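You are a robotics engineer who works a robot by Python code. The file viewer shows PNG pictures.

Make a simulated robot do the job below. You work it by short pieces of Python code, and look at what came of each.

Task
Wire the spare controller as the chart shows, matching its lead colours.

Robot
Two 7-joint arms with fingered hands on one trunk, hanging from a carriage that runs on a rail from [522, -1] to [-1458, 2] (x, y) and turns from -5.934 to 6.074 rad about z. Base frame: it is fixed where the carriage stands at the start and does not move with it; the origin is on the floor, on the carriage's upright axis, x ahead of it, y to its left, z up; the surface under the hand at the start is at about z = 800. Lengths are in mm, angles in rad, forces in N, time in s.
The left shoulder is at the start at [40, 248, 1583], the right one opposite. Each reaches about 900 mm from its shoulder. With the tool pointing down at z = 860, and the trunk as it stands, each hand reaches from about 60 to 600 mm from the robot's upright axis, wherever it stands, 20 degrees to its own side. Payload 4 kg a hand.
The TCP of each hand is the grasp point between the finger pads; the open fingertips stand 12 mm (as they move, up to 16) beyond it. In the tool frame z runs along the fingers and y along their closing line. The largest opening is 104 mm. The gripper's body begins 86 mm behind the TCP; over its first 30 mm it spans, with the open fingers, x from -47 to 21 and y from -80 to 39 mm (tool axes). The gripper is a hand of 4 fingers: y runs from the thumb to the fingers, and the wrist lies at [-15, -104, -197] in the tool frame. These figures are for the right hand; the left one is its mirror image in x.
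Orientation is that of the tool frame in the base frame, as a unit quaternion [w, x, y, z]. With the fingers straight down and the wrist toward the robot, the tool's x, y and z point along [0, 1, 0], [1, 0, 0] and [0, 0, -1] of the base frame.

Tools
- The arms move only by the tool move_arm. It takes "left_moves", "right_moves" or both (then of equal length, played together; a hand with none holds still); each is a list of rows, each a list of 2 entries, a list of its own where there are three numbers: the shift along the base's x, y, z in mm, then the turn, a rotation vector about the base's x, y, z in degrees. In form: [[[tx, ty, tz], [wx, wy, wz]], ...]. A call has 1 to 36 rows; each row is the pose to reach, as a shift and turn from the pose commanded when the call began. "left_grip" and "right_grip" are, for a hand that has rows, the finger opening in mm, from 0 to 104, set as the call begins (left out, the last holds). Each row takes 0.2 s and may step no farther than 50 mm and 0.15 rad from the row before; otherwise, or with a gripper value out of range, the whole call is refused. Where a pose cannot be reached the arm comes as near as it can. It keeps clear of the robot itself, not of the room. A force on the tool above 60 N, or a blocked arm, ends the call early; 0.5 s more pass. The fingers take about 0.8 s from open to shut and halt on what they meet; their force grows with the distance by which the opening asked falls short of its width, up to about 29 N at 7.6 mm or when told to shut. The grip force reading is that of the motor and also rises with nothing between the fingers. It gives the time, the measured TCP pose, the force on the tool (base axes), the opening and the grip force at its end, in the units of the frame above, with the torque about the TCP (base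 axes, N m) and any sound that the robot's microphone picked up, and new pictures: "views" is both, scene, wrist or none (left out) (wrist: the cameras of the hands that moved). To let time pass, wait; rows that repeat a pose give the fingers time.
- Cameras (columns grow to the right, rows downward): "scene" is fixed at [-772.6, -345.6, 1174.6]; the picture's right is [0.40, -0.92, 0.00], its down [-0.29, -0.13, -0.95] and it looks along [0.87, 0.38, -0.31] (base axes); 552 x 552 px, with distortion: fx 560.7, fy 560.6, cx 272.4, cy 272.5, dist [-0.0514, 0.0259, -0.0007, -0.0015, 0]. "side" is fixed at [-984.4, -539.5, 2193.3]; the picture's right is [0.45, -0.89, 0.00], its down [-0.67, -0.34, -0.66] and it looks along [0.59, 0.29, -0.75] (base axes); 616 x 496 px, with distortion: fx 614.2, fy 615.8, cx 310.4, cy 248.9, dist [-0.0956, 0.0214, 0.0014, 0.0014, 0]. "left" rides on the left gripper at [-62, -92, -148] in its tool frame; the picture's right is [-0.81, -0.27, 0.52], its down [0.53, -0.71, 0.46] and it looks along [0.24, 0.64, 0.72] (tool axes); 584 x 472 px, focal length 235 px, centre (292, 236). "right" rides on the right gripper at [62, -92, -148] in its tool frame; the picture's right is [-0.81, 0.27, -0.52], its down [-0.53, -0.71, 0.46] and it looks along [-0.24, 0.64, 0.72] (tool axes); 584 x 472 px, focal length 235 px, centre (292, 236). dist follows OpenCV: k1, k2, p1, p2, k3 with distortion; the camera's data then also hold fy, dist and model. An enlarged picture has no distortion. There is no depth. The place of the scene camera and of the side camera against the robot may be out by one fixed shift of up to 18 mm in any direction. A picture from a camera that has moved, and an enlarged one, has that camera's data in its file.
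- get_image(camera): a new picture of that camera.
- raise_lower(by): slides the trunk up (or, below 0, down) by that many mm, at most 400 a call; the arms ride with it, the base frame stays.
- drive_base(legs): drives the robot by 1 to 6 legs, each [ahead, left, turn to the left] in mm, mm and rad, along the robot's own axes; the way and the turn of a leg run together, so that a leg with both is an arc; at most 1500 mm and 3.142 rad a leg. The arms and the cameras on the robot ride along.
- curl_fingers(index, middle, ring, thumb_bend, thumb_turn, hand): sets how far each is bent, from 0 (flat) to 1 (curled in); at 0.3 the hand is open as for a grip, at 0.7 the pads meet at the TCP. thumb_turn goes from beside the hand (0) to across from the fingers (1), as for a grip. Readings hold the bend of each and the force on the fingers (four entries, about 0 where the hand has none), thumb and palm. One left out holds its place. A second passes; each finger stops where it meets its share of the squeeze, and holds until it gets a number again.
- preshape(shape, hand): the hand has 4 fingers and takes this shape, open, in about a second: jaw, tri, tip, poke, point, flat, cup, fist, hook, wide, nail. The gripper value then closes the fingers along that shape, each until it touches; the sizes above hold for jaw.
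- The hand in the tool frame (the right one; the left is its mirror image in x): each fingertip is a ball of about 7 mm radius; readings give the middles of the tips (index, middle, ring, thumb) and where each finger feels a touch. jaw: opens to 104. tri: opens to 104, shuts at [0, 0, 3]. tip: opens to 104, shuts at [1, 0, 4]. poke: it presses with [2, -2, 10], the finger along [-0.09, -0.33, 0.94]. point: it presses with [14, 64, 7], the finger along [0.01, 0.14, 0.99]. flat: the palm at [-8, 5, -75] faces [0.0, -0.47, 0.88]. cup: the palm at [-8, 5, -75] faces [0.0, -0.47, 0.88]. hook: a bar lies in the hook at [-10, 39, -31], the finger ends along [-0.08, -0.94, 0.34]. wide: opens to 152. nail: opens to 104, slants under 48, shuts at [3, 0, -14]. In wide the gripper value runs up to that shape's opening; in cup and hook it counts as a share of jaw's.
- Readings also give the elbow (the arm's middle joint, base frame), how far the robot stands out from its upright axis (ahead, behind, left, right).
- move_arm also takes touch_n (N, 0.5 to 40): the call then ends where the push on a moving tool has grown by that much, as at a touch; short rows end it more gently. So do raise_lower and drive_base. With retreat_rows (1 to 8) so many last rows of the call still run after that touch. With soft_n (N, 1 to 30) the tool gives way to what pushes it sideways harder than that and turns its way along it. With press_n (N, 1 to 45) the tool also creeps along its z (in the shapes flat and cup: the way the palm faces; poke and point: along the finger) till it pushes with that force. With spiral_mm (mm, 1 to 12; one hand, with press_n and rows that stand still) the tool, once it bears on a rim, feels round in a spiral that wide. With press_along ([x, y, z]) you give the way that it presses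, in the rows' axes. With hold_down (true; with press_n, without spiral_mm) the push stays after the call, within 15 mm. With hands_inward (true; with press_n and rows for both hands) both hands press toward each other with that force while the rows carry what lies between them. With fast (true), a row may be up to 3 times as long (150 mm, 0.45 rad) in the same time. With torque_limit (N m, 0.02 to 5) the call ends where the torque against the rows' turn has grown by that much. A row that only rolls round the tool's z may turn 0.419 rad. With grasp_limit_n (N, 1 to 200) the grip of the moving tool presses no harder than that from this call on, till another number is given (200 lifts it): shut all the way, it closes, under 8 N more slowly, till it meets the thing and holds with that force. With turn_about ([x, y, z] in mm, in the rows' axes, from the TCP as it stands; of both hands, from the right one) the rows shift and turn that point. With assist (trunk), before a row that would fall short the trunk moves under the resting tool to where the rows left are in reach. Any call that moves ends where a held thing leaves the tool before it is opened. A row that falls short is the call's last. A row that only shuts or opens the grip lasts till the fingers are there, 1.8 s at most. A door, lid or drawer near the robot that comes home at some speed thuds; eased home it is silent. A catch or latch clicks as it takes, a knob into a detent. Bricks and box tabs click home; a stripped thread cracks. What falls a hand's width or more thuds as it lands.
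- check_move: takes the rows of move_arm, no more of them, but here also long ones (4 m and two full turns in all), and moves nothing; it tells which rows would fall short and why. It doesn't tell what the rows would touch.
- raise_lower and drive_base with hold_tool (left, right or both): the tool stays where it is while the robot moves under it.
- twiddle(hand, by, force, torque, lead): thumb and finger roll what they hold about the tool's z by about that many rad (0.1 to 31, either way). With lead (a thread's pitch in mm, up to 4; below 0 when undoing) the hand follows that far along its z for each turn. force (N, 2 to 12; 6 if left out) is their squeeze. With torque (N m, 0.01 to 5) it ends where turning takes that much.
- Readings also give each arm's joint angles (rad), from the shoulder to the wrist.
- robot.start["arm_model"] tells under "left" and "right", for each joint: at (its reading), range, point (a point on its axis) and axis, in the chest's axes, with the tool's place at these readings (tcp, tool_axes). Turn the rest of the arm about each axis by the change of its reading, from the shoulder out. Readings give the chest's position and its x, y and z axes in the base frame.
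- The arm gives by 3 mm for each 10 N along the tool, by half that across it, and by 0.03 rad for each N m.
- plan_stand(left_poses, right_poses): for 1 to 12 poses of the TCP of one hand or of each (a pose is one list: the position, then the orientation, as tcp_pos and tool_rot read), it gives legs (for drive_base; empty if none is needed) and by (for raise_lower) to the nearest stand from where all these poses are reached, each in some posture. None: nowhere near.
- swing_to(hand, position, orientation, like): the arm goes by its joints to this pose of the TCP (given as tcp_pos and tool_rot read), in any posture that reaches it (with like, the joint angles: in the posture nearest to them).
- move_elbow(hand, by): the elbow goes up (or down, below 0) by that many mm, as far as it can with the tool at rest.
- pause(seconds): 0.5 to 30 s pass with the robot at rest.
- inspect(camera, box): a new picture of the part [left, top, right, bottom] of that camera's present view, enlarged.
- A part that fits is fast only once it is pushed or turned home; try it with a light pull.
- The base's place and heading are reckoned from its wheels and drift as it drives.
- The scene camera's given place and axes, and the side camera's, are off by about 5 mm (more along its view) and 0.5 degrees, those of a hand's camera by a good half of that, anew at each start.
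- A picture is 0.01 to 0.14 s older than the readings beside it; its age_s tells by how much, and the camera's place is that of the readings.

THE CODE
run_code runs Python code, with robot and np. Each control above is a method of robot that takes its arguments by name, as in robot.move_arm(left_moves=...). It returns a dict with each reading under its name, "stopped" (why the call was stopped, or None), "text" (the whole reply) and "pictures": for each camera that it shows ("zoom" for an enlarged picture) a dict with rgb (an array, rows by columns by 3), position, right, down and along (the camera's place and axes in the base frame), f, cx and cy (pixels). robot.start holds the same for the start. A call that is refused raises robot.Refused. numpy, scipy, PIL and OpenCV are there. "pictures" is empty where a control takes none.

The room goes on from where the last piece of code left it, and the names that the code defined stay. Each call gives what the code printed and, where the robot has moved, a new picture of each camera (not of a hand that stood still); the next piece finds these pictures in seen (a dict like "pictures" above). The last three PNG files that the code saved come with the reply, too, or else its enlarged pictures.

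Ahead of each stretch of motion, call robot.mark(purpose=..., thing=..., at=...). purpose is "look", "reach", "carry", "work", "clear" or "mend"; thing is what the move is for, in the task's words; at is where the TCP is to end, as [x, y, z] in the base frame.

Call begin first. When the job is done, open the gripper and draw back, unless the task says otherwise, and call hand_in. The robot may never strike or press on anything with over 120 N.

Request:
begin()

```text
The code runs in /workdir/runs/start0.
time: 0.0
left_tcp_pos: [338.8, 311.2, 1118.8]
left_tool_rot: [0.0, 0.707, 0.707, 0.0]
left_contact_force: [-0.2, -0.4, -0.1]
left_ft_torque: [-0.01, 0.01, -0.01]
left_grip_width: 103.5
left_gripper_force: 0.1
left_shape: jaw
left_bend: [0.3, 0.3, 0.3, 0.3, 0.97]
left_finger forces: [0.0, 0.1, 0.0, 0.0, 0.0, 0.1]
left_fingertips: [[-6.7, 58.7, 2.8], [10.6, 59.2, 3.8], [28.2, 60.1, -0.1], [-0.2, -59.4, 2.4]]
left_joint angles: [-0.628, 0.267, 0.152, 2.278, 0.262, -1.018, 0.072]
left_elbow: [-120.1, 338.9, 1311.6]
right_tcp_pos: [458.8, -26.6, 1107.2]
right_tool_rot: [0.0, 0.706, 0.708, 0.001]
right_contact_force: [-0.6, -0.4, 0.2]
right_ft_torque: [0.01, -0.01, -0.01]
right_grip_width: 103.4
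right_gripper_force: 0.0
right_shape: jaw
right_bend: [0.3, 0.3, 0.3, 0.3, 0.97]
right_finger forces: [0.1, 0.0, 0.0, 0.0, 0.0, 0.0]
right_fingertips: [[6.1, 58.2, 3.6], [-11.0, 59.3, 4.6], [-27.9, 58.5, -0.1], [0.0, -59.0, 2.3]]
right_joint angles: [0.162, 0.22, -0.799, 1.805, -0.206, -1.316, 0.855]
right_elbow: [113.3, -295.4, 1269.1]
trunk travel left (down, up): [-705.0, 58.0]
robot x, y, heading: [-0.8, 2.0, -0.001]
stands out: [535.0, 182.0, 400.0, 368.0]
chest position: [0.8, -0.3, 1583.3]
chest axes: [[1.0, 0.0, 0.0], [0.0, 1.0, 0.0], [0.0, 0.0, 1.0]]
at 0 s; pictures: scene, right, left, side
```

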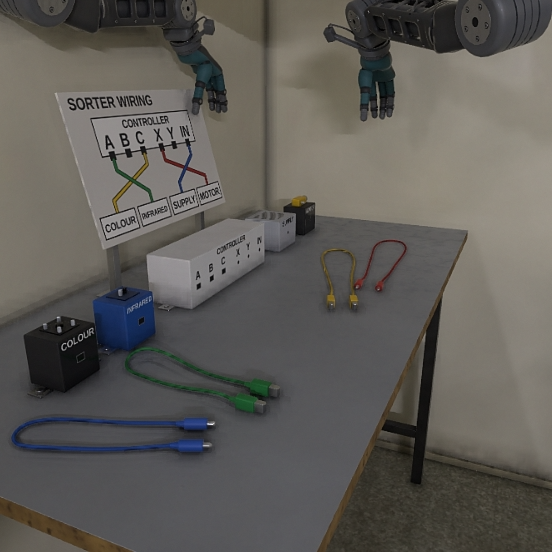

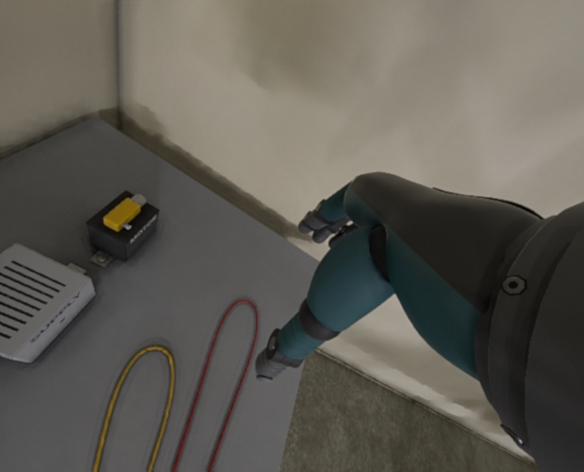

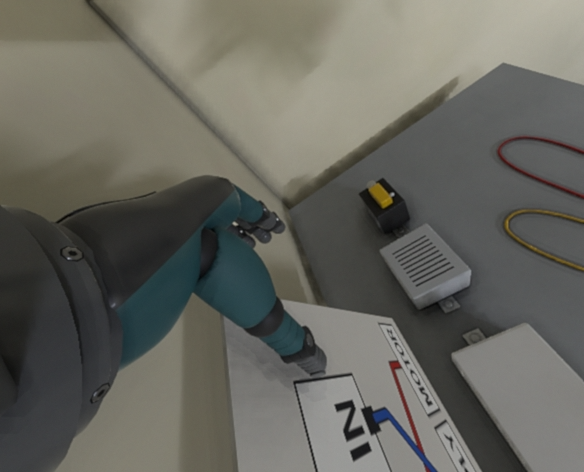

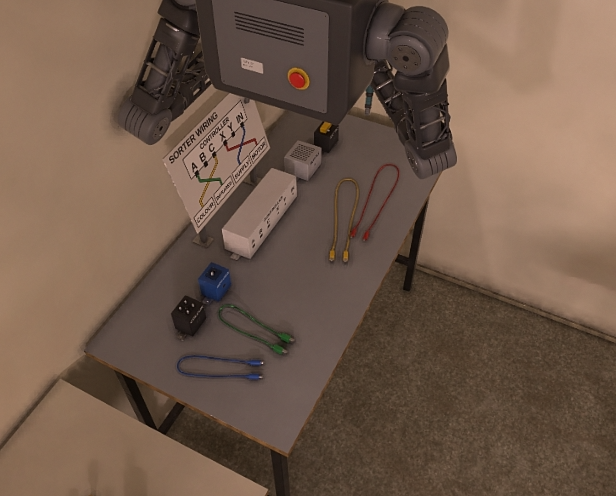

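```python
import numpy as np, json
from PIL import Image
print(robot.start.keys())
print(robot.start['arm_model'])
for k,v in robot.start['pictures'].items(): print(k,{a:b for a,b in v.items() if a!='rgb'})
r=robot.inspect(camera='scene',box=[50,80,240,270])
r=robot.inspect(camera='scene',box=[140,180,330,320])
r=robot.inspect(camera='scene',box=[10,270,180,410])
```

```text
dict_keys(['stopped', 'text', 'time', 'left_tcp_pos', 'left_tool_rot', 'left_contact_force', 'left_ft_torque', 'left_grip_width', 'left_gripper_force', 'left_shape', 'left_bend', 'left_finger forces', 'left_fingertips', 'left_joint angles', 'left_elbow', 'right_tcp_pos', 'right_tool_rot', 'right_contact_force', 'right_ft_torque', 'right_grip_width', 'right_gripper_force', 'right_shape', 'right_bend', 'right_finger forces', 'right_fingertips', 'right_joint angles', 'right_elbow', 'trunk travel left (down, up)', 'robot x, y, heading', 'stands out', 'chest position', 'chest axes', 'pictures', 'arm_model'])
{'left': {'at': [-0.62797, 0.26686, 0.15132, 2.27835, 0.26215, -1.01683, 0.07173], 'range': [[-1.15192, 2.96706], [-0.40143, 2.56563], [-2.56563, 2.56563], [0.03491, 2.51327], [-2.86234, 2.86234], [-2.00713, 2.00713], [-3.00197, 3.00197]], 'point': [[40.0, 176.5, 0.0], [40.0, 248.3, 0.0], [-15.2, 273.9, -76.0], [-118.5, 338.3, -270.1], [-3.5, 340.5, -289.2], [234.1, 326.0, -267.6], [267.2, 326.0, -311.5]], 'axis': [[0.0, -1.0, 0.0], [0.8092, 0.0, -0.5875], [0.5667, -0.2637, 0.7806], [-0.0311, -0.9536, -0.2995], [-0.994, 0.0609, -0.0905], [-0.0571, -0.9974, -0.0431], [-0.6019, 0.0, 0.7986]], 'slides': [False, False, False, False, False, False, False], 'tcp': [338.5, 311.0, -464.8], 'tool_axes': [[-0.0001, 1.0, 0.0], [1.0, 0.0001, 0.0001], [0.0001, 0.0, -1.0]]}, 'right': {'at': [0.16179, 0.22026, -0.79866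, 1.80432, -0.20612, -1.31685, 0.85451], 'range': [[-1.15192, 2.96706], [-0.40143, 2.56563], [-2.56563, 2.56563], [0.03491, 2.51327], [-2.86234, 2.86234], [-2.00713, 2.00713], [-3.00197, 3.00197]], 'point': [[40.0, -176.5, 0.0], [40.0, -248.3, 0.0], [55.3, -269.5, -93.7], [113.0, -297.7, -313.8], [196.8, -217.1, -322.4], [354.1, -42.4, -279.0], [387.2, -42.4, -322.9]], 'axis': [[0.0, -1.0, 0.0], [-0.9869, 0.0, -0.1611], [0.1572, -0.2185, -0.9631], [0.6824, -0.6808, 0.2659], [0.6581, 0.7307, 0.1819], [0.6029, -0.656, 0.454], [0.6019, 0.0005, -0.7985]], 'slides': [False, False, False, False, False, False, False], 'tcp': [458.5, -27.3, -476.2], 'tool_axes': [[-0.001, 1.0, -0.0001], [1.0, 0.001, 0.0001], [0.0001, -0.0001, -1.0]]}}
scene {'position': array([-772.6, -345.6, 1174.6]), 'right': array([ 0.4029, -0.9153,  0.    ]), 'down': array([-0.2866, -0.1261, -0.9497]), 'along': array([ 0.8692,  0.3826, -0.3131]), 'f': 560.7, 'cx': 272.4, 'cy': 272.5, 'fy': 560.6, 'dist': array([-0.0514,  0.0259, -0.0007, -0.0015,  0.    ]), 'model': 'radial', 'age_s': 0.026}
right {'position': array([ 366.2,   33.7, 1256.4]), 'right': array([ 0.2762, -0.8106,  0.5164]), 'down': array([-0.7125, -0.5332, -0.456 ]), 'along': array([ 0.645 , -0.2421, -0.7248]), 'f': 234.6, 'cx': 292.0, 'cy': 236.0, 'age_s': 0.03}
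left {'position': array([ 246.4,  248.3, 1266.1]), 'right': array([-0.2752, -0.8107, -0.5168]), 'down': array([-0.7129,  0.5327, -0.456 ]), 'along': array([ 0.645 ,  0.2429, -0.7245]), 'f': 234.6, 'cx': 292.0, 'cy': 236.0, 'age_s': 0.035}
side {'position': array([-984.4, -539.5, 2193.3]), 'right': array([ 0.4473, -0.8944,  0.    ]), 'down': array([-0.6746, -0.3374, -0.6566]), 'along': array([ 0.5872,  0.2937, -0.7543]), 'f': 614.2, 'cx': 310.4, 'cy': 248.9, 'fy': 615.8, 'dist': array([-0.0956,  0.0214,  0.0014,  0.0014,  0.    ]), 'model': 'radial', 'age_s': 0.031}
at 0 s; pictures: 002_zoom.png, 003_zoom.png, 004_zoom.png
```

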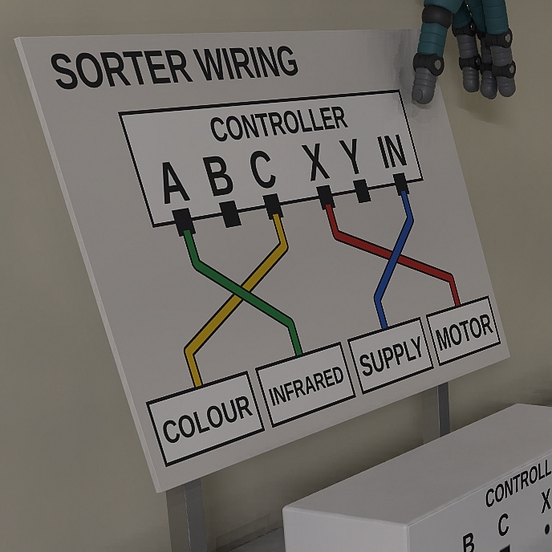

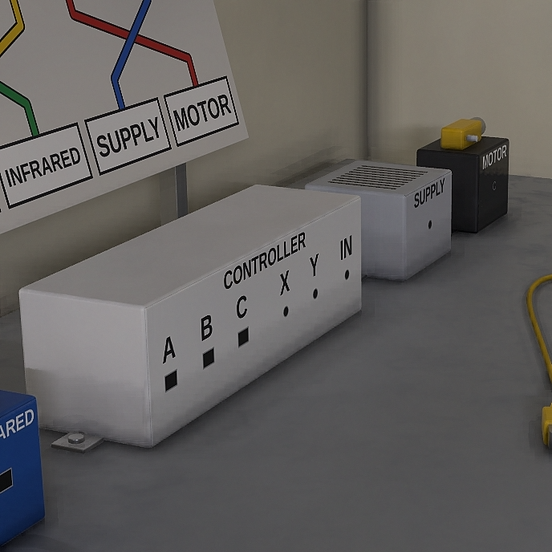

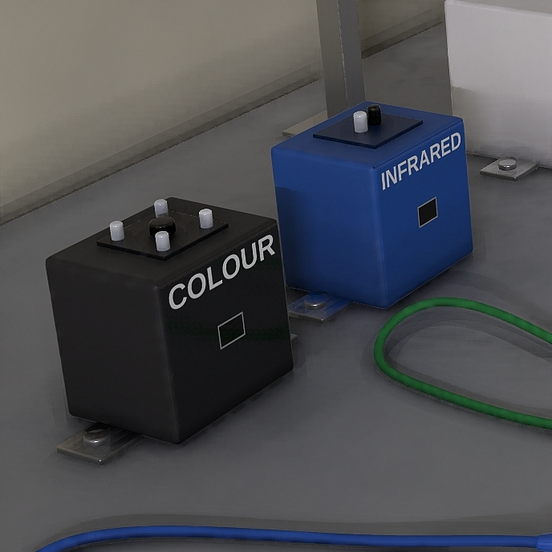

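```python
r=robot.inspect(camera='scene',box=[210,355,300,445])
r=robot.inspect(camera='scene',box=[150,390,240,480])
r=robot.inspect(camera='scene',box=[310,230,410,330])
```

```text
at 0 s; pictures: 005_zoom.png, 006_zoom.png, 007_zoom.png
```

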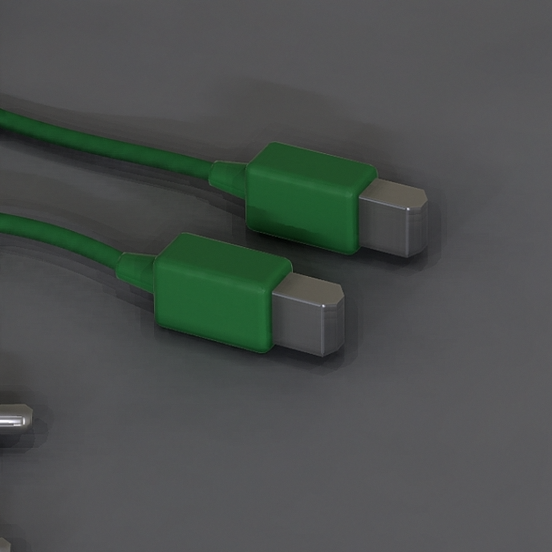

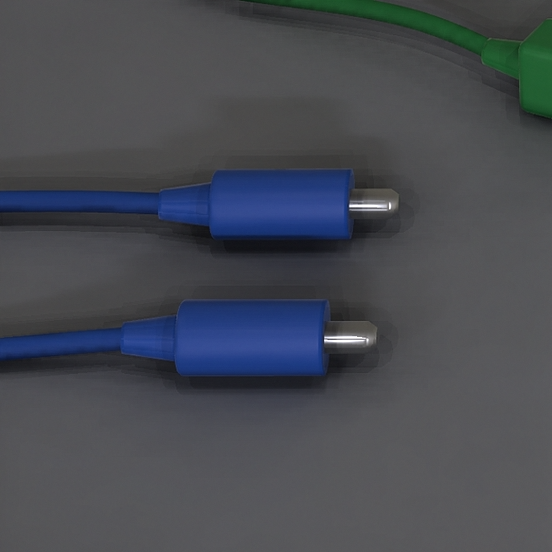

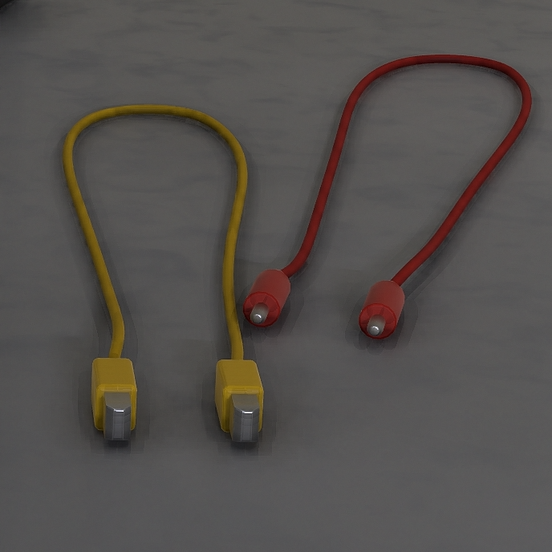

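```python
r=robot.inspect(camera='side',box=[160,255,320,395])
r=robot.inspect(camera='side',box=[300,150,420,280])
r=robot.inspect(camera='side',box=[200,110,360,270])
```

```text
at 0 s; pictures: 008_zoom.png, 009_zoom.png, 010_zoom.png
```

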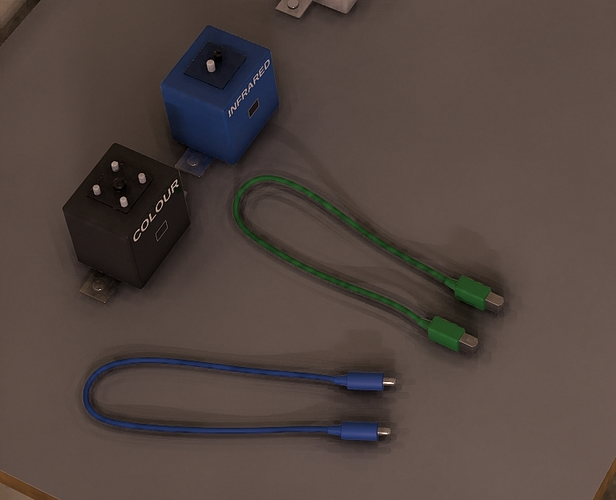

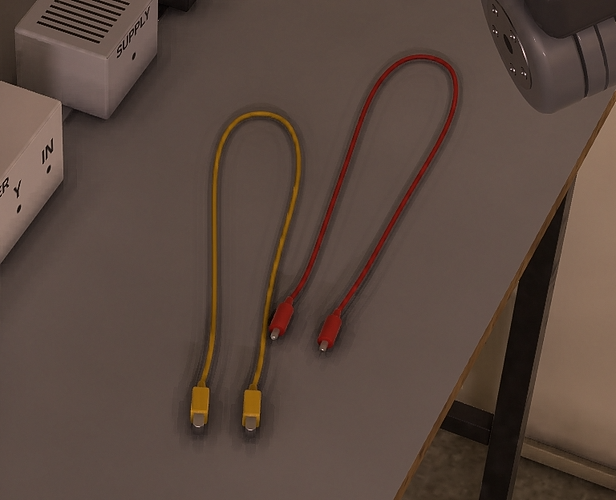

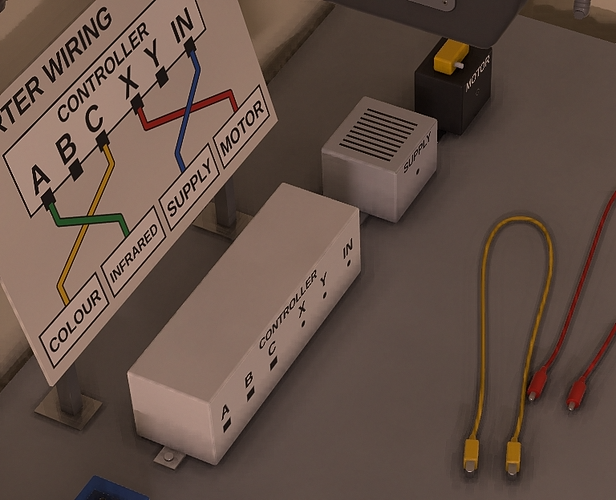

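```python
import cv2
from scipy.spatial.transform import Rotation as Rot
from scipy.optimize import least_squares
def ray(cam,u,v):
    if cam.get('dist') is not None and np.any(np.array(cam['dist'])!=0):
        K=np.array([[cam['f'],0,cam['cx']],[0,cam.get('fy',cam['f']),cam['cy']],[0,0,1]])
        p=cv2.undistortPoints(np.array([[[u,v]]],float),K,np.array(cam['dist'],float))[0,0]
        x,y=p
    else:
        x=(u-cam['cx'])/cam['f'];y=(v-cam['cy'])/cam.get('fy',cam['f'])
    d=np.array(cam['along'])+x*np.array(cam['right'])+y*np.array(cam['down'])
    return np.array(cam['position'],float),d/np.linalg.norm(d)
def proj(cam,P):
    P=np.atleast_2d(np.array(P,float))-np.array(cam['position'])
    z=P@cam['along'];x=P@cam['right']/z;y=P@cam['down']/z
    if cam.get('dist') is not None:
        k1,k2,p1,p2,k3=cam['dist'];r2=x*x+y*y;s=1+k1*r2+k2*r2*r2+k3*r2**3
        x,y=x*s+2*p1*x*y+p2*(r2+2*x*x),y*s+p1*(r2+2*y*y)+2*p2*x*y
    return np.stack([cam['cx']+cam['f']*x,cam['cy']+cam.get('fy',cam['f'])*y],1).squeeze()
def onz(cam,u,v,z):
    o,d=ray(cam,u,v);return o+d*(z-o[2])/d[2]
def onplane(cam,u,v,p,n):
    o,d=ray(cam,u,v);n=np.array(n,float);return o+d*((np.array(p)-o)@n)/(d@n)
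def tri(*obs):
    A=np.zeros((3,3));b=np.zeros(3);R=[]
    for c,u,v in obs:
        o,d=ray(c,u,v);M=np.eye(3)-np.outer(d,d);A+=M;b+=M@o;R.append((o,M))
    p=np.linalg.solve(A,b)
    return p,[round(float(np.linalg.norm(M@(p-o))),2) for o,M in R]
np.set_printoptions(precision=2,suppress=True,linewidth=160)
Z={}
def zoom(name,camera,box):
    r=robot.inspect(camera=camera,box=[int(b) for b in box]);Z[name]=r['pictures']['zoom'];return Z[name]
c=zoom('sc_ctl','scene',[185,228,277,320]);print({a:b for a,b in c.items() if a!='rgb'},c['rgb'].shape)
c=zoom('si_ctl','side',[215,175,315,265]);print({a:b for a,b in c.items() if a!='rgb'},c['rgb'].shape)
```

```text
{'position': array([-772.6, -345.6, 1174.6]), 'right': array([ 0.4 , -0.92,  0.  ]), 'down': array([-0.29, -0.13, -0.95]), 'along': array([ 0.87,  0.38, -0.31]), 'f': 3358.8, 'cx': 524.1, 'cy': 266.9, 'age_s': 0.026} (552, 552, 3)
{'position': array([-984.4, -539.5, 2193.3]), 'right': array([ 0.45, -0.89,  0.  ]), 'down': array([-0.67, -0.34, -0.66]), 'along': array([ 0.59,  0.29, -0.75]), 'f': 3407.7, 'cx': 561.0, 'cy': 411.0, 'age_s': 0.031} (500, 616, 3)
at 0 s; pictures: 011_zoom.png, 012_zoom.png
```

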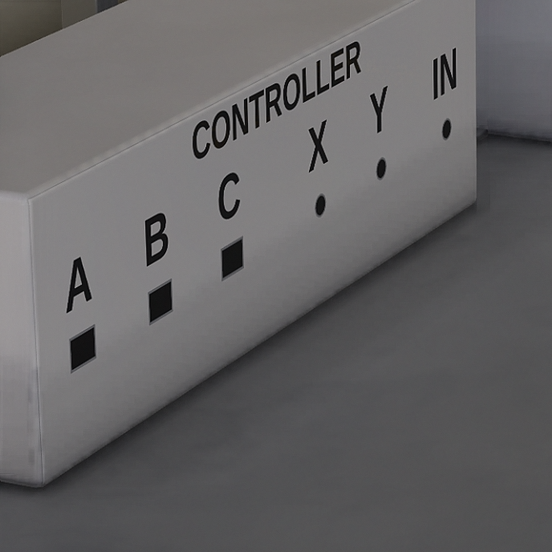

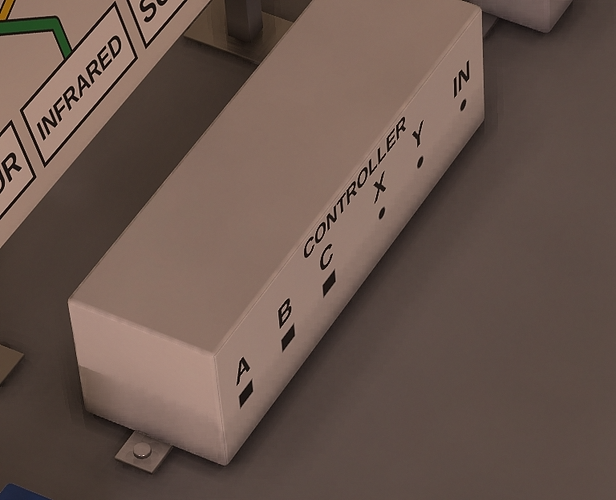

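```python
sc=dict(A=(82.5,349),B=(160.5,301.5),C=(232,258),X=(320,205.5),Y=(381,168),IN=(446.5,129))
si=dict(A=(246,394.5),B=(288,338),C=(329,283),X=(381.5,213),Y=(420,162),IN=(463,104.5))
S={}
for k in sc:
    p,e=tri((Z['sc_ctl'],*sc[k]),(Z['si_ctl'],*si[k]));S[k]=p;print(k,p,e)
for a,b in [((44,486),(226,465)),((28,196),(215,354)),((476,204),(484,124))]:
    print(tri((Z['sc_ctl'],*a),(Z['si_ctl'],*b)))
c=zoom('sc_dev1','scene',[60,292,152,384])
c=zoom('si_dev1','side',[160,255,260,340])
c=zoom('sc_dev2','scene',[240,180,332,272])
```

```text
A [ -4.97 131.6  855.19] [2.59, 2.59]
B [ 39.15 131.41 855.68] [2.58, 2.58]
C [ 83.51 131.44 855.9 ] [2.43, 2.43]
X [142.01 131.15 856.2 ] [2.42, 2.42]
Y [185.59 130.61 856.97] [2.34, 2.34]
IN [236.74 130.48 857.12] [2.33, 2.33]
(array([-27.78, 132.64, 821.73]), [3.11, 3.11])
(array([-25.26, 134.12, 905.8 ]), [2.46, 2.46])
(array([257.76, 128.86, 824.29]), [2.16, 2.16])
at 0 s; pictures: 013_zoom.png, 014_zoom.png, 015_zoom.png
```

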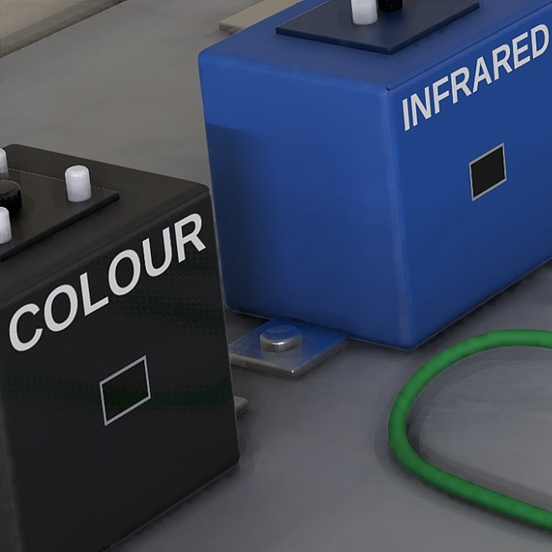

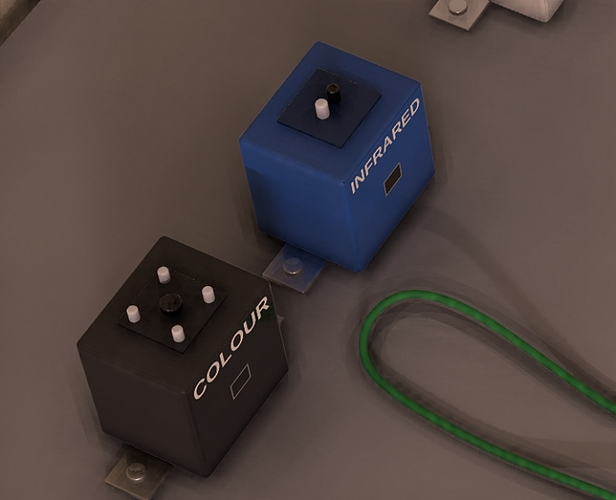

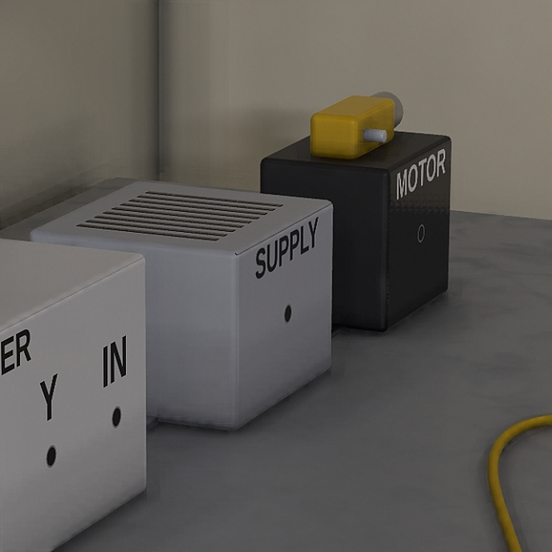

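```python
c=zoom('si_dev2','side',[265,110,365,195])
c=zoom('si_gb','side',[210,315,310,395])
c=zoom('si_yr','side',[305,200,405,280])
```

```text
at 0 s; pictures: 016_zoom.png, 017_zoom.png, 018_zoom.png
```

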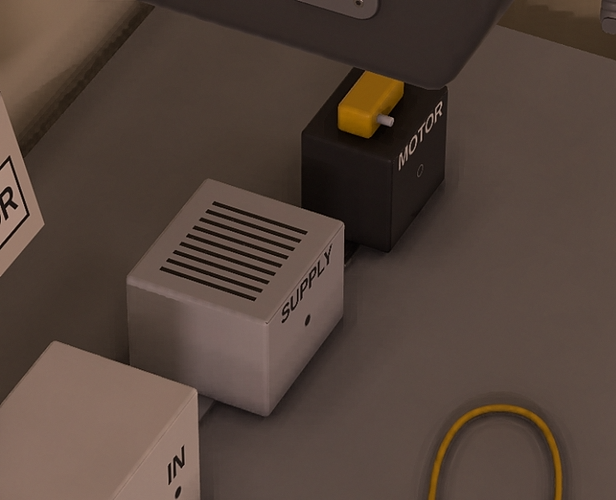

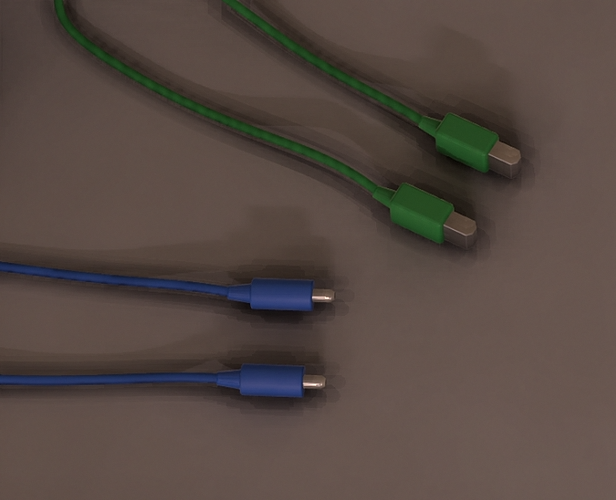

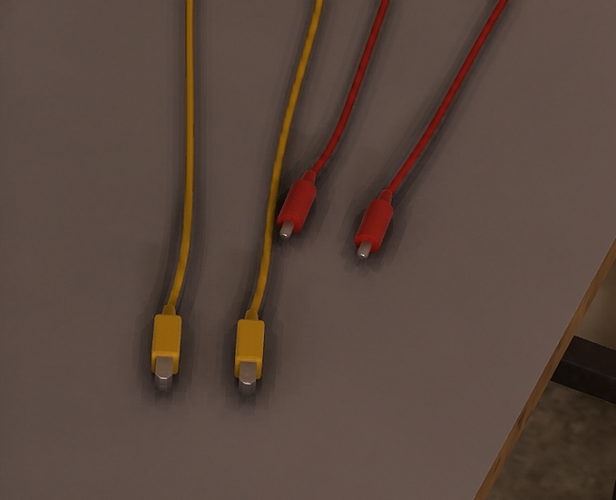

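```python
for k,(a,b) in dict(COL=(('sc_dev1',125.5,390),('si_dev1',240.5,381.5)),IR=(('sc_dev1',488,172.5),('si_dev1',393,179)),SUP=(('sc_dev2',288,314),('si_dev2',307.5,321)),MOT=(('sc_dev2',421,233.5),('si_dev2',420,171))).items():
    p,e=tri((Z[a[0]],*a[1:]),(Z[b[0]],*b[1:]));S[k]=p;print(k,p,e)
c=zoom('l0','left',[345,165,505,325])
c=zoom('r0','right',[0,180,185,365])
c=zoom('sc_hand','scene',[335,45,427,137])
```

```text
COL [-292.64  133.25  853.19] [3.79, 3.79]
IR [-165.66  132.65  853.81] [3.06, 3.06]
SUP [389.67 128.84 858.58] [2.12, 2.12]
MOT [535.53 127.79 860.04] [2.09, 2.09]
at 0 s; pictures: 019_zoom.png, 020_zoom.png, 021_zoom.png
```

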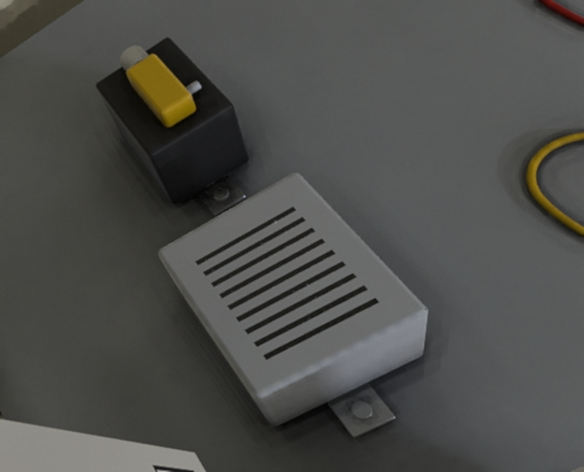

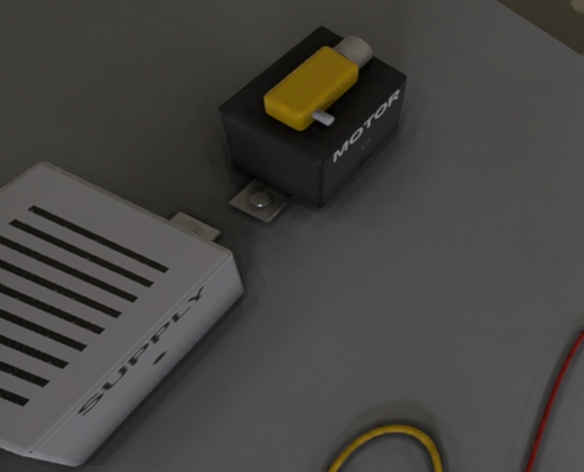

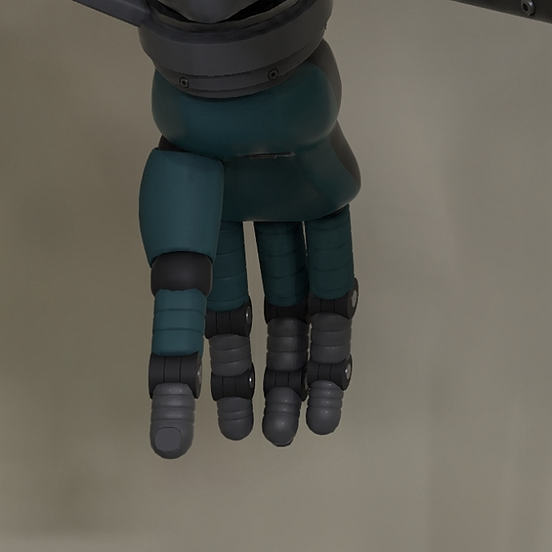

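```python
def show(cam,box,scale=4,name='crop.png',pts=None,gain=1.0):
    im=cam['rgb'][box[1]:box[3],box[0]:box[2]]
    im=cv2.resize(im,None,fx=scale,fy=scale,interpolation=cv2.INTER_CUBIC)
    if gain!=1: im=np.clip(im.astype(float)*gain,0,255).astype(np.uint8)
    im=np.ascontiguousarray(im)
    if pts is not None:
        for p in np.atleast_2d(pts):
            cv2.drawMarker(im,(int(round((p[0]-box[0]+.5)*scale-.5)),int(round((p[1]-box[1]+.5)*scale-.5))),(255,0,255),cv2.MARKER_CROSS,7,1)
    Image.fromarray(im).save(name)
for nm,k,cs in [('sc_dev1','COL',[(101,383),(146,355),(150,397),(105,425)]),('sc_dev1','IR',[(471,164),(504,144),(505,180),(472,201)]),('sc_ctl','A',[(70,341),(95,325),(96,357),(71,373)])]:
    P=np.array([onplane(Z[nm],u,v,S[k],[0,1,0]) for u,v in cs]);print(k,P[1]-P[0],P[2]-P[1])
c=zoom('sc_g','scene',[222,368,292,438])
c=zoom('sc_y','scene',[315,275,375,335])
c=zoom('si_g','side',[262,322,307,362])
```

```text
COL [13.68  0.    0.33] [-0.26  0.   -9.86]
IR [13.38  0.    0.15] [-0.71  0.   -9.38]
A [13.76  0.    0.39] [-0.19  0.   -9.65]
at 0 s; pictures: 022_zoom.png, 023_zoom.png, 024_zoom.png
```

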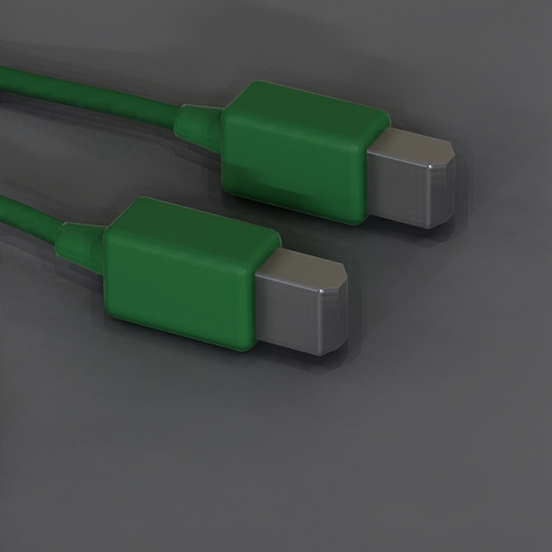

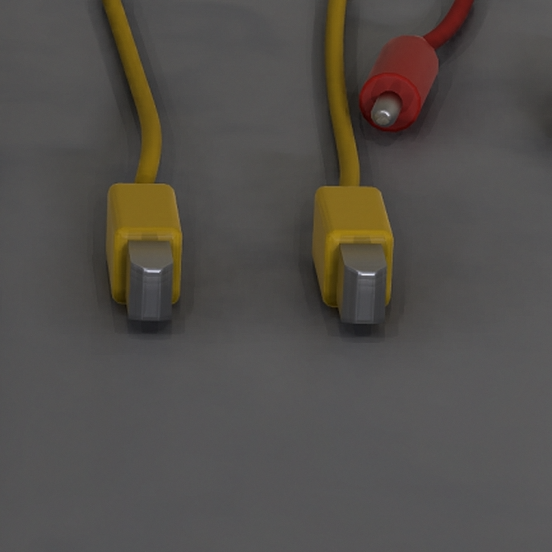

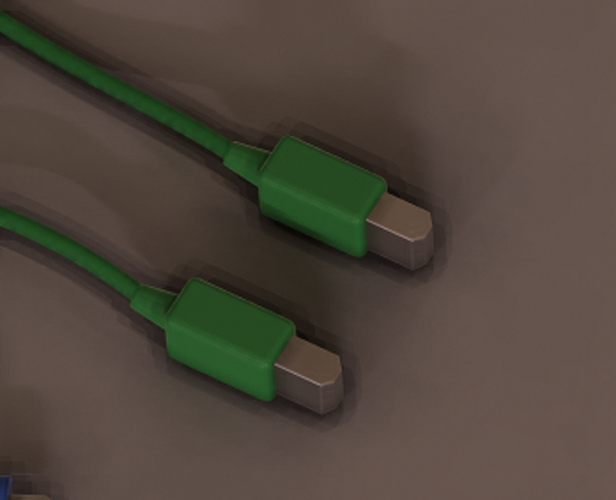

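```python
pp=[((255,274),(275,364)),((321,291),(325,386)),((321,356),(323,414)),((281,248),(294,335)),((343,263),(338,356)),((256,339),(275,394))]
Q=[tri((Z['sc_g'],*a),(Z['si_g'],*b)) for a,b in pp]
for q in Q:print(q)
z=Q[0][0][2]
a=onz(Z['sc_g'],255,274,z);b=onz(Z['sc_g'],281,248,z);c_=onz(Z['sc_g'],321,291,z);d=onz(Z['sc_g'],343,263,z)
print(np.linalg.norm(a-b),np.linalg.norm(c_-d),np.linalg.norm(a-c_),c_-a)
# yellow
a=onz(Z['sc_y'],128,260,z);b=onz(Z['sc_y'],172,260,z);print(a,b,np.linalg.norm(a-b))
a=onz(Z['sc_y'],111,232,z+2);b=onz(Z['sc_y'],181,232,z+2);print(a,b,np.linalg.norm(a-b))
```

```text
(array([-269.05, -100.52,  833.42]), [0.84, 0.84])
(array([-269.22, -111.72,  833.41]), [0.36, 0.36])
(array([-269.63, -111.48,  822.82]), [0.69, 0.69])
(array([-261.22, -100.89,  833.53]), [0.96, 0.96])
(array([-261.87, -111.37,  833.93]), [0.83, 0.83])
(array([-269.9 , -100.77,  823.12]), [1.02, 1.02])
8.028351859593942 8.226931720168247 10.740508030613848 [ -0.31 -10.74   0.  ]
[ 62.31 -81.16 833.42] [ 65.54 -88.48 833.42] 8.003651294036814
[ 69.57 -75.43 835.42] [ 74.74 -87.18 835.42] 12.840474347485511
at 0 s; pictures: none, as the robot has not moved
```

```python
show(Z['sc_dev1'],[440,120,540,220],6,'a.png',gain=1.5)
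show(Z['si_dev1'],[365,150,425,210],10,'b.png',gain=1.5)
show(Z['sc_g'],[220,210,370,380],4,'c.png',gain=1.6)
```

```text
at 0 s; pictures: a.png, b.png, c.png
```

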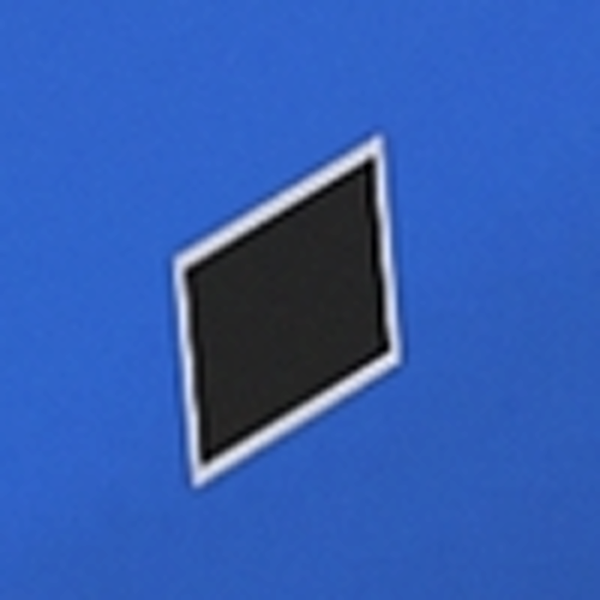

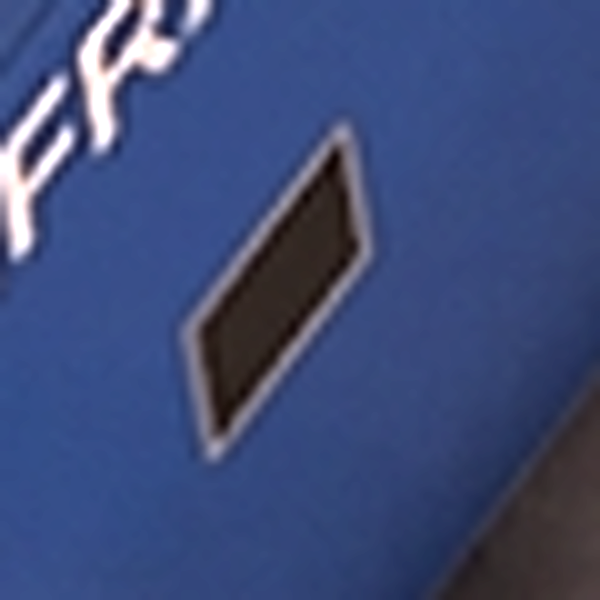

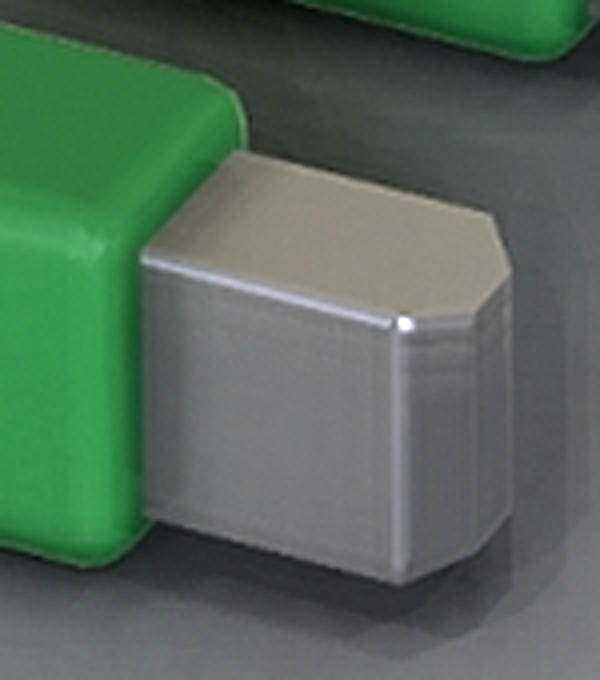

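```python
def unc(p,box,s): return ((p[0]+.5)/s-.5+box[0],(p[1]+.5)/s-.5+box[1])
A=[unc(p,(440,120),6) for p in [(187,272),(375,157),(389,348),(204,465)]]
B=[unc(p,(365,150),10) for p in [(197,333),(340,143),(361,248),(217,437)]]
for nm,C in (('sc_dev1',A),('si_dev1',B)):
    P=np.array([onplane(Z[nm],u,v,S['IR'],[0,1,0]) for u,v in C]);print(P[1]-P[0],P[2]-P[1],P[3]-P[2])
C=[unc(p,(220,210),4) for p in [(140,260),(146,516),(400,320),(402,583)]]
P=np.array([onplane(Z['sc_g'],u,v,[-269.3,-105,830],[1,0,0]) for u,v in C]);print(P[1]-P[0],P[3]-P[2],P[2]-P[0])
# body of green plug
for C in [[(104,238),(105,312),(250,273),(251,352)]]:
    P=np.array([onplane(Z['sc_g'],u,v,[-271.8,-105,830],[1,0,0]) for u,v in C]);print(P)
print(onplane(Z['sc_g'],55,236,[-265.3,-105,830],[1,0,0]),onplane(Z['sc_g'],342,322,[-265.3,-105,830],[1,0,0]))
```

```text
[12.7   0.    0.18] [-0.06  0.   -8.51] [-12.56  -0.    -0.23]
[12.56  0.   -0.07] [ 0.22  0.   -8.27] [-12.67   0.     0.25]
[  0.    -0.12 -10.67] [  0.    -0.01 -10.93] [  0.   -10.43   0.08]
[[-271.8   -78.17  835.41]
 [-271.8   -78.04  822.92]
 [-271.8  -101.98  835.38]
 [-271.8  -101.98  822.23]]
[-265.3   -66.4   829.35] [-265.3  -113.65  826.46]
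at 0 s; pictures: none, as the robot has not moved
```

```python
c=zoom('l0b','left',[375,215,475,315])
c=zoom('r0b','right',[0,235,100,335])
c=zoom('sc_lhand','scene',[160,35,252,127])
```

```text
at 0 s; pictures: 025_zoom.png, 026_zoom.png, 027_zoom.png
```

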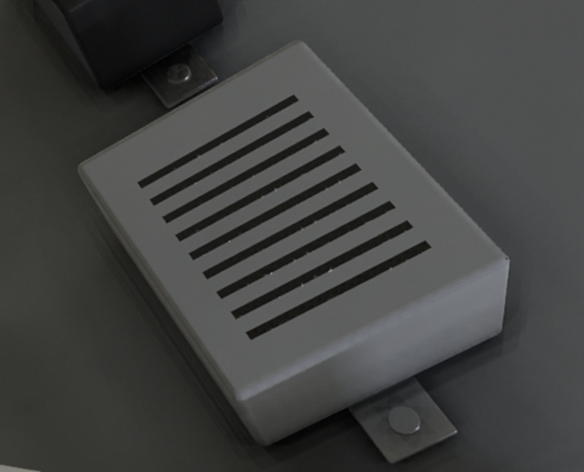

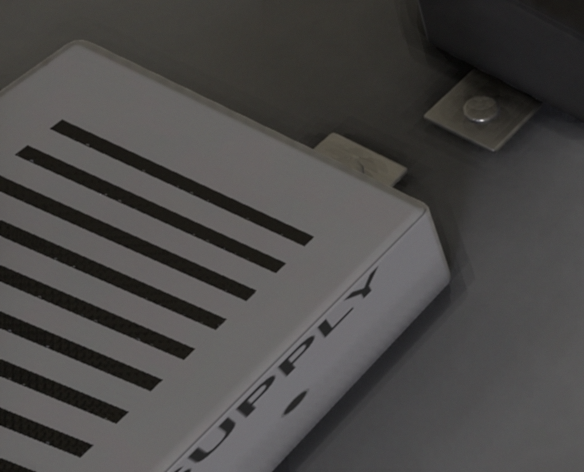

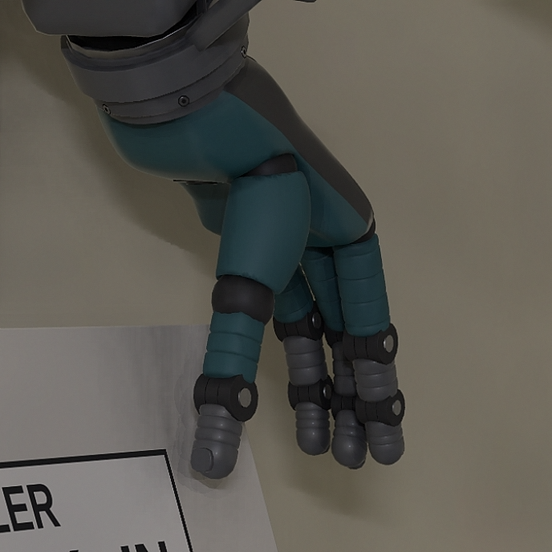

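```python
show(Z['sc_dev2'],[60,170,300,260],4,'a.png')
show(Z['si_dev2'],[140,185,320,315],4,'b.png')
c=zoom('l0c','left',[440,290,584,440])
Image.fromarray(c['rgb']).save('c.png')
```

```text
at 0 s; pictures: a.png, b.png, c.png
```

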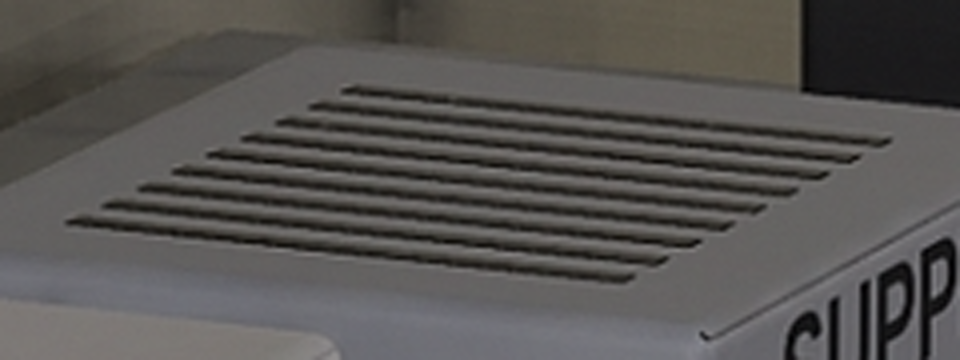

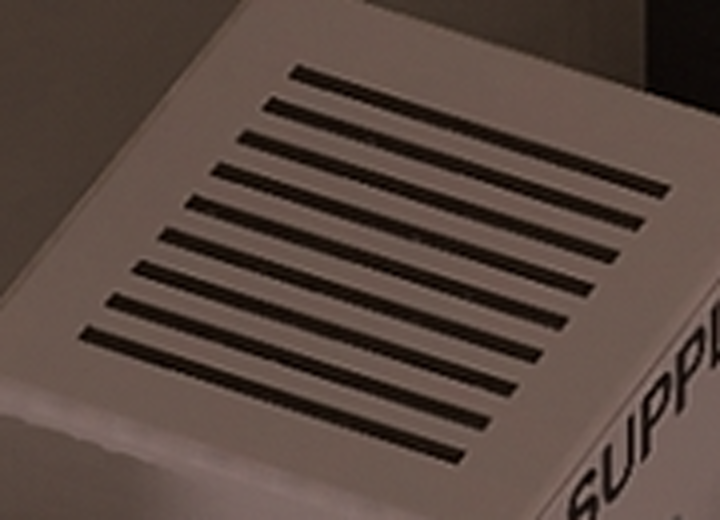

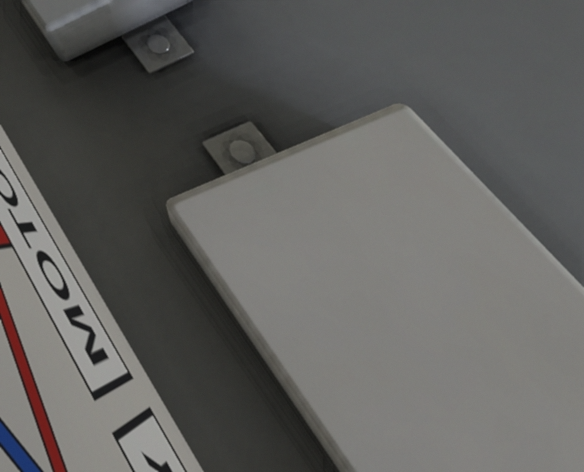

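```python
def Rq(q): return Rot.from_quat([q[1],q[2],q[3],q[0]])
st=robot.start
def tips(s,h): return Rq(s[h+'_tool_rot']).apply(np.array(s[h+'_fingertips']))+np.array(s[h+'_tcp_pos'])
c=zoom('r0t','right',[225,290,335,400]);show(c,[0,0,584,472],1,'a.png',pts=proj(c,tips(st,'right')),gain=1.4)
c=zoom('r0f','right',[275,175,375,275]);show(c,[0,0,584,472],1,'b.png',pts=proj(c,tips(st,'right')),gain=1.4)
c=Z['sc_hand'];show(c,[100,300,400,500],3,'c.png',pts=proj(c,tips(st,'right')),gain=1.4)
print(proj(Z['sc_hand'],tips(st,'right')),proj(Z['sc_lhand'],tips(st,'left')))
print(proj(Z['r0t'],tips(st,'right')),proj(Z['r0f'],tips(st,'right')))
```

```text
[[207.97 458.67]
 [252.34 462.28]
 [296.41 450.71]
 [142.88 472.77]] [[351.59 481.07]
 [313.4  482.86]
 [275.03 471.63]
 [175.19 493.36]]
[[ 373.5  -272.66]
 [ 433.37 -232.72]
 [ 503.89 -199.77]
 [ 205.87  301.46]] [[169.19 242.85]
 [235.05 286.78]
 [312.62 323.02]
 [-15.18 874.34]]
at 0 s; pictures: a.png, b.png, c.png
```

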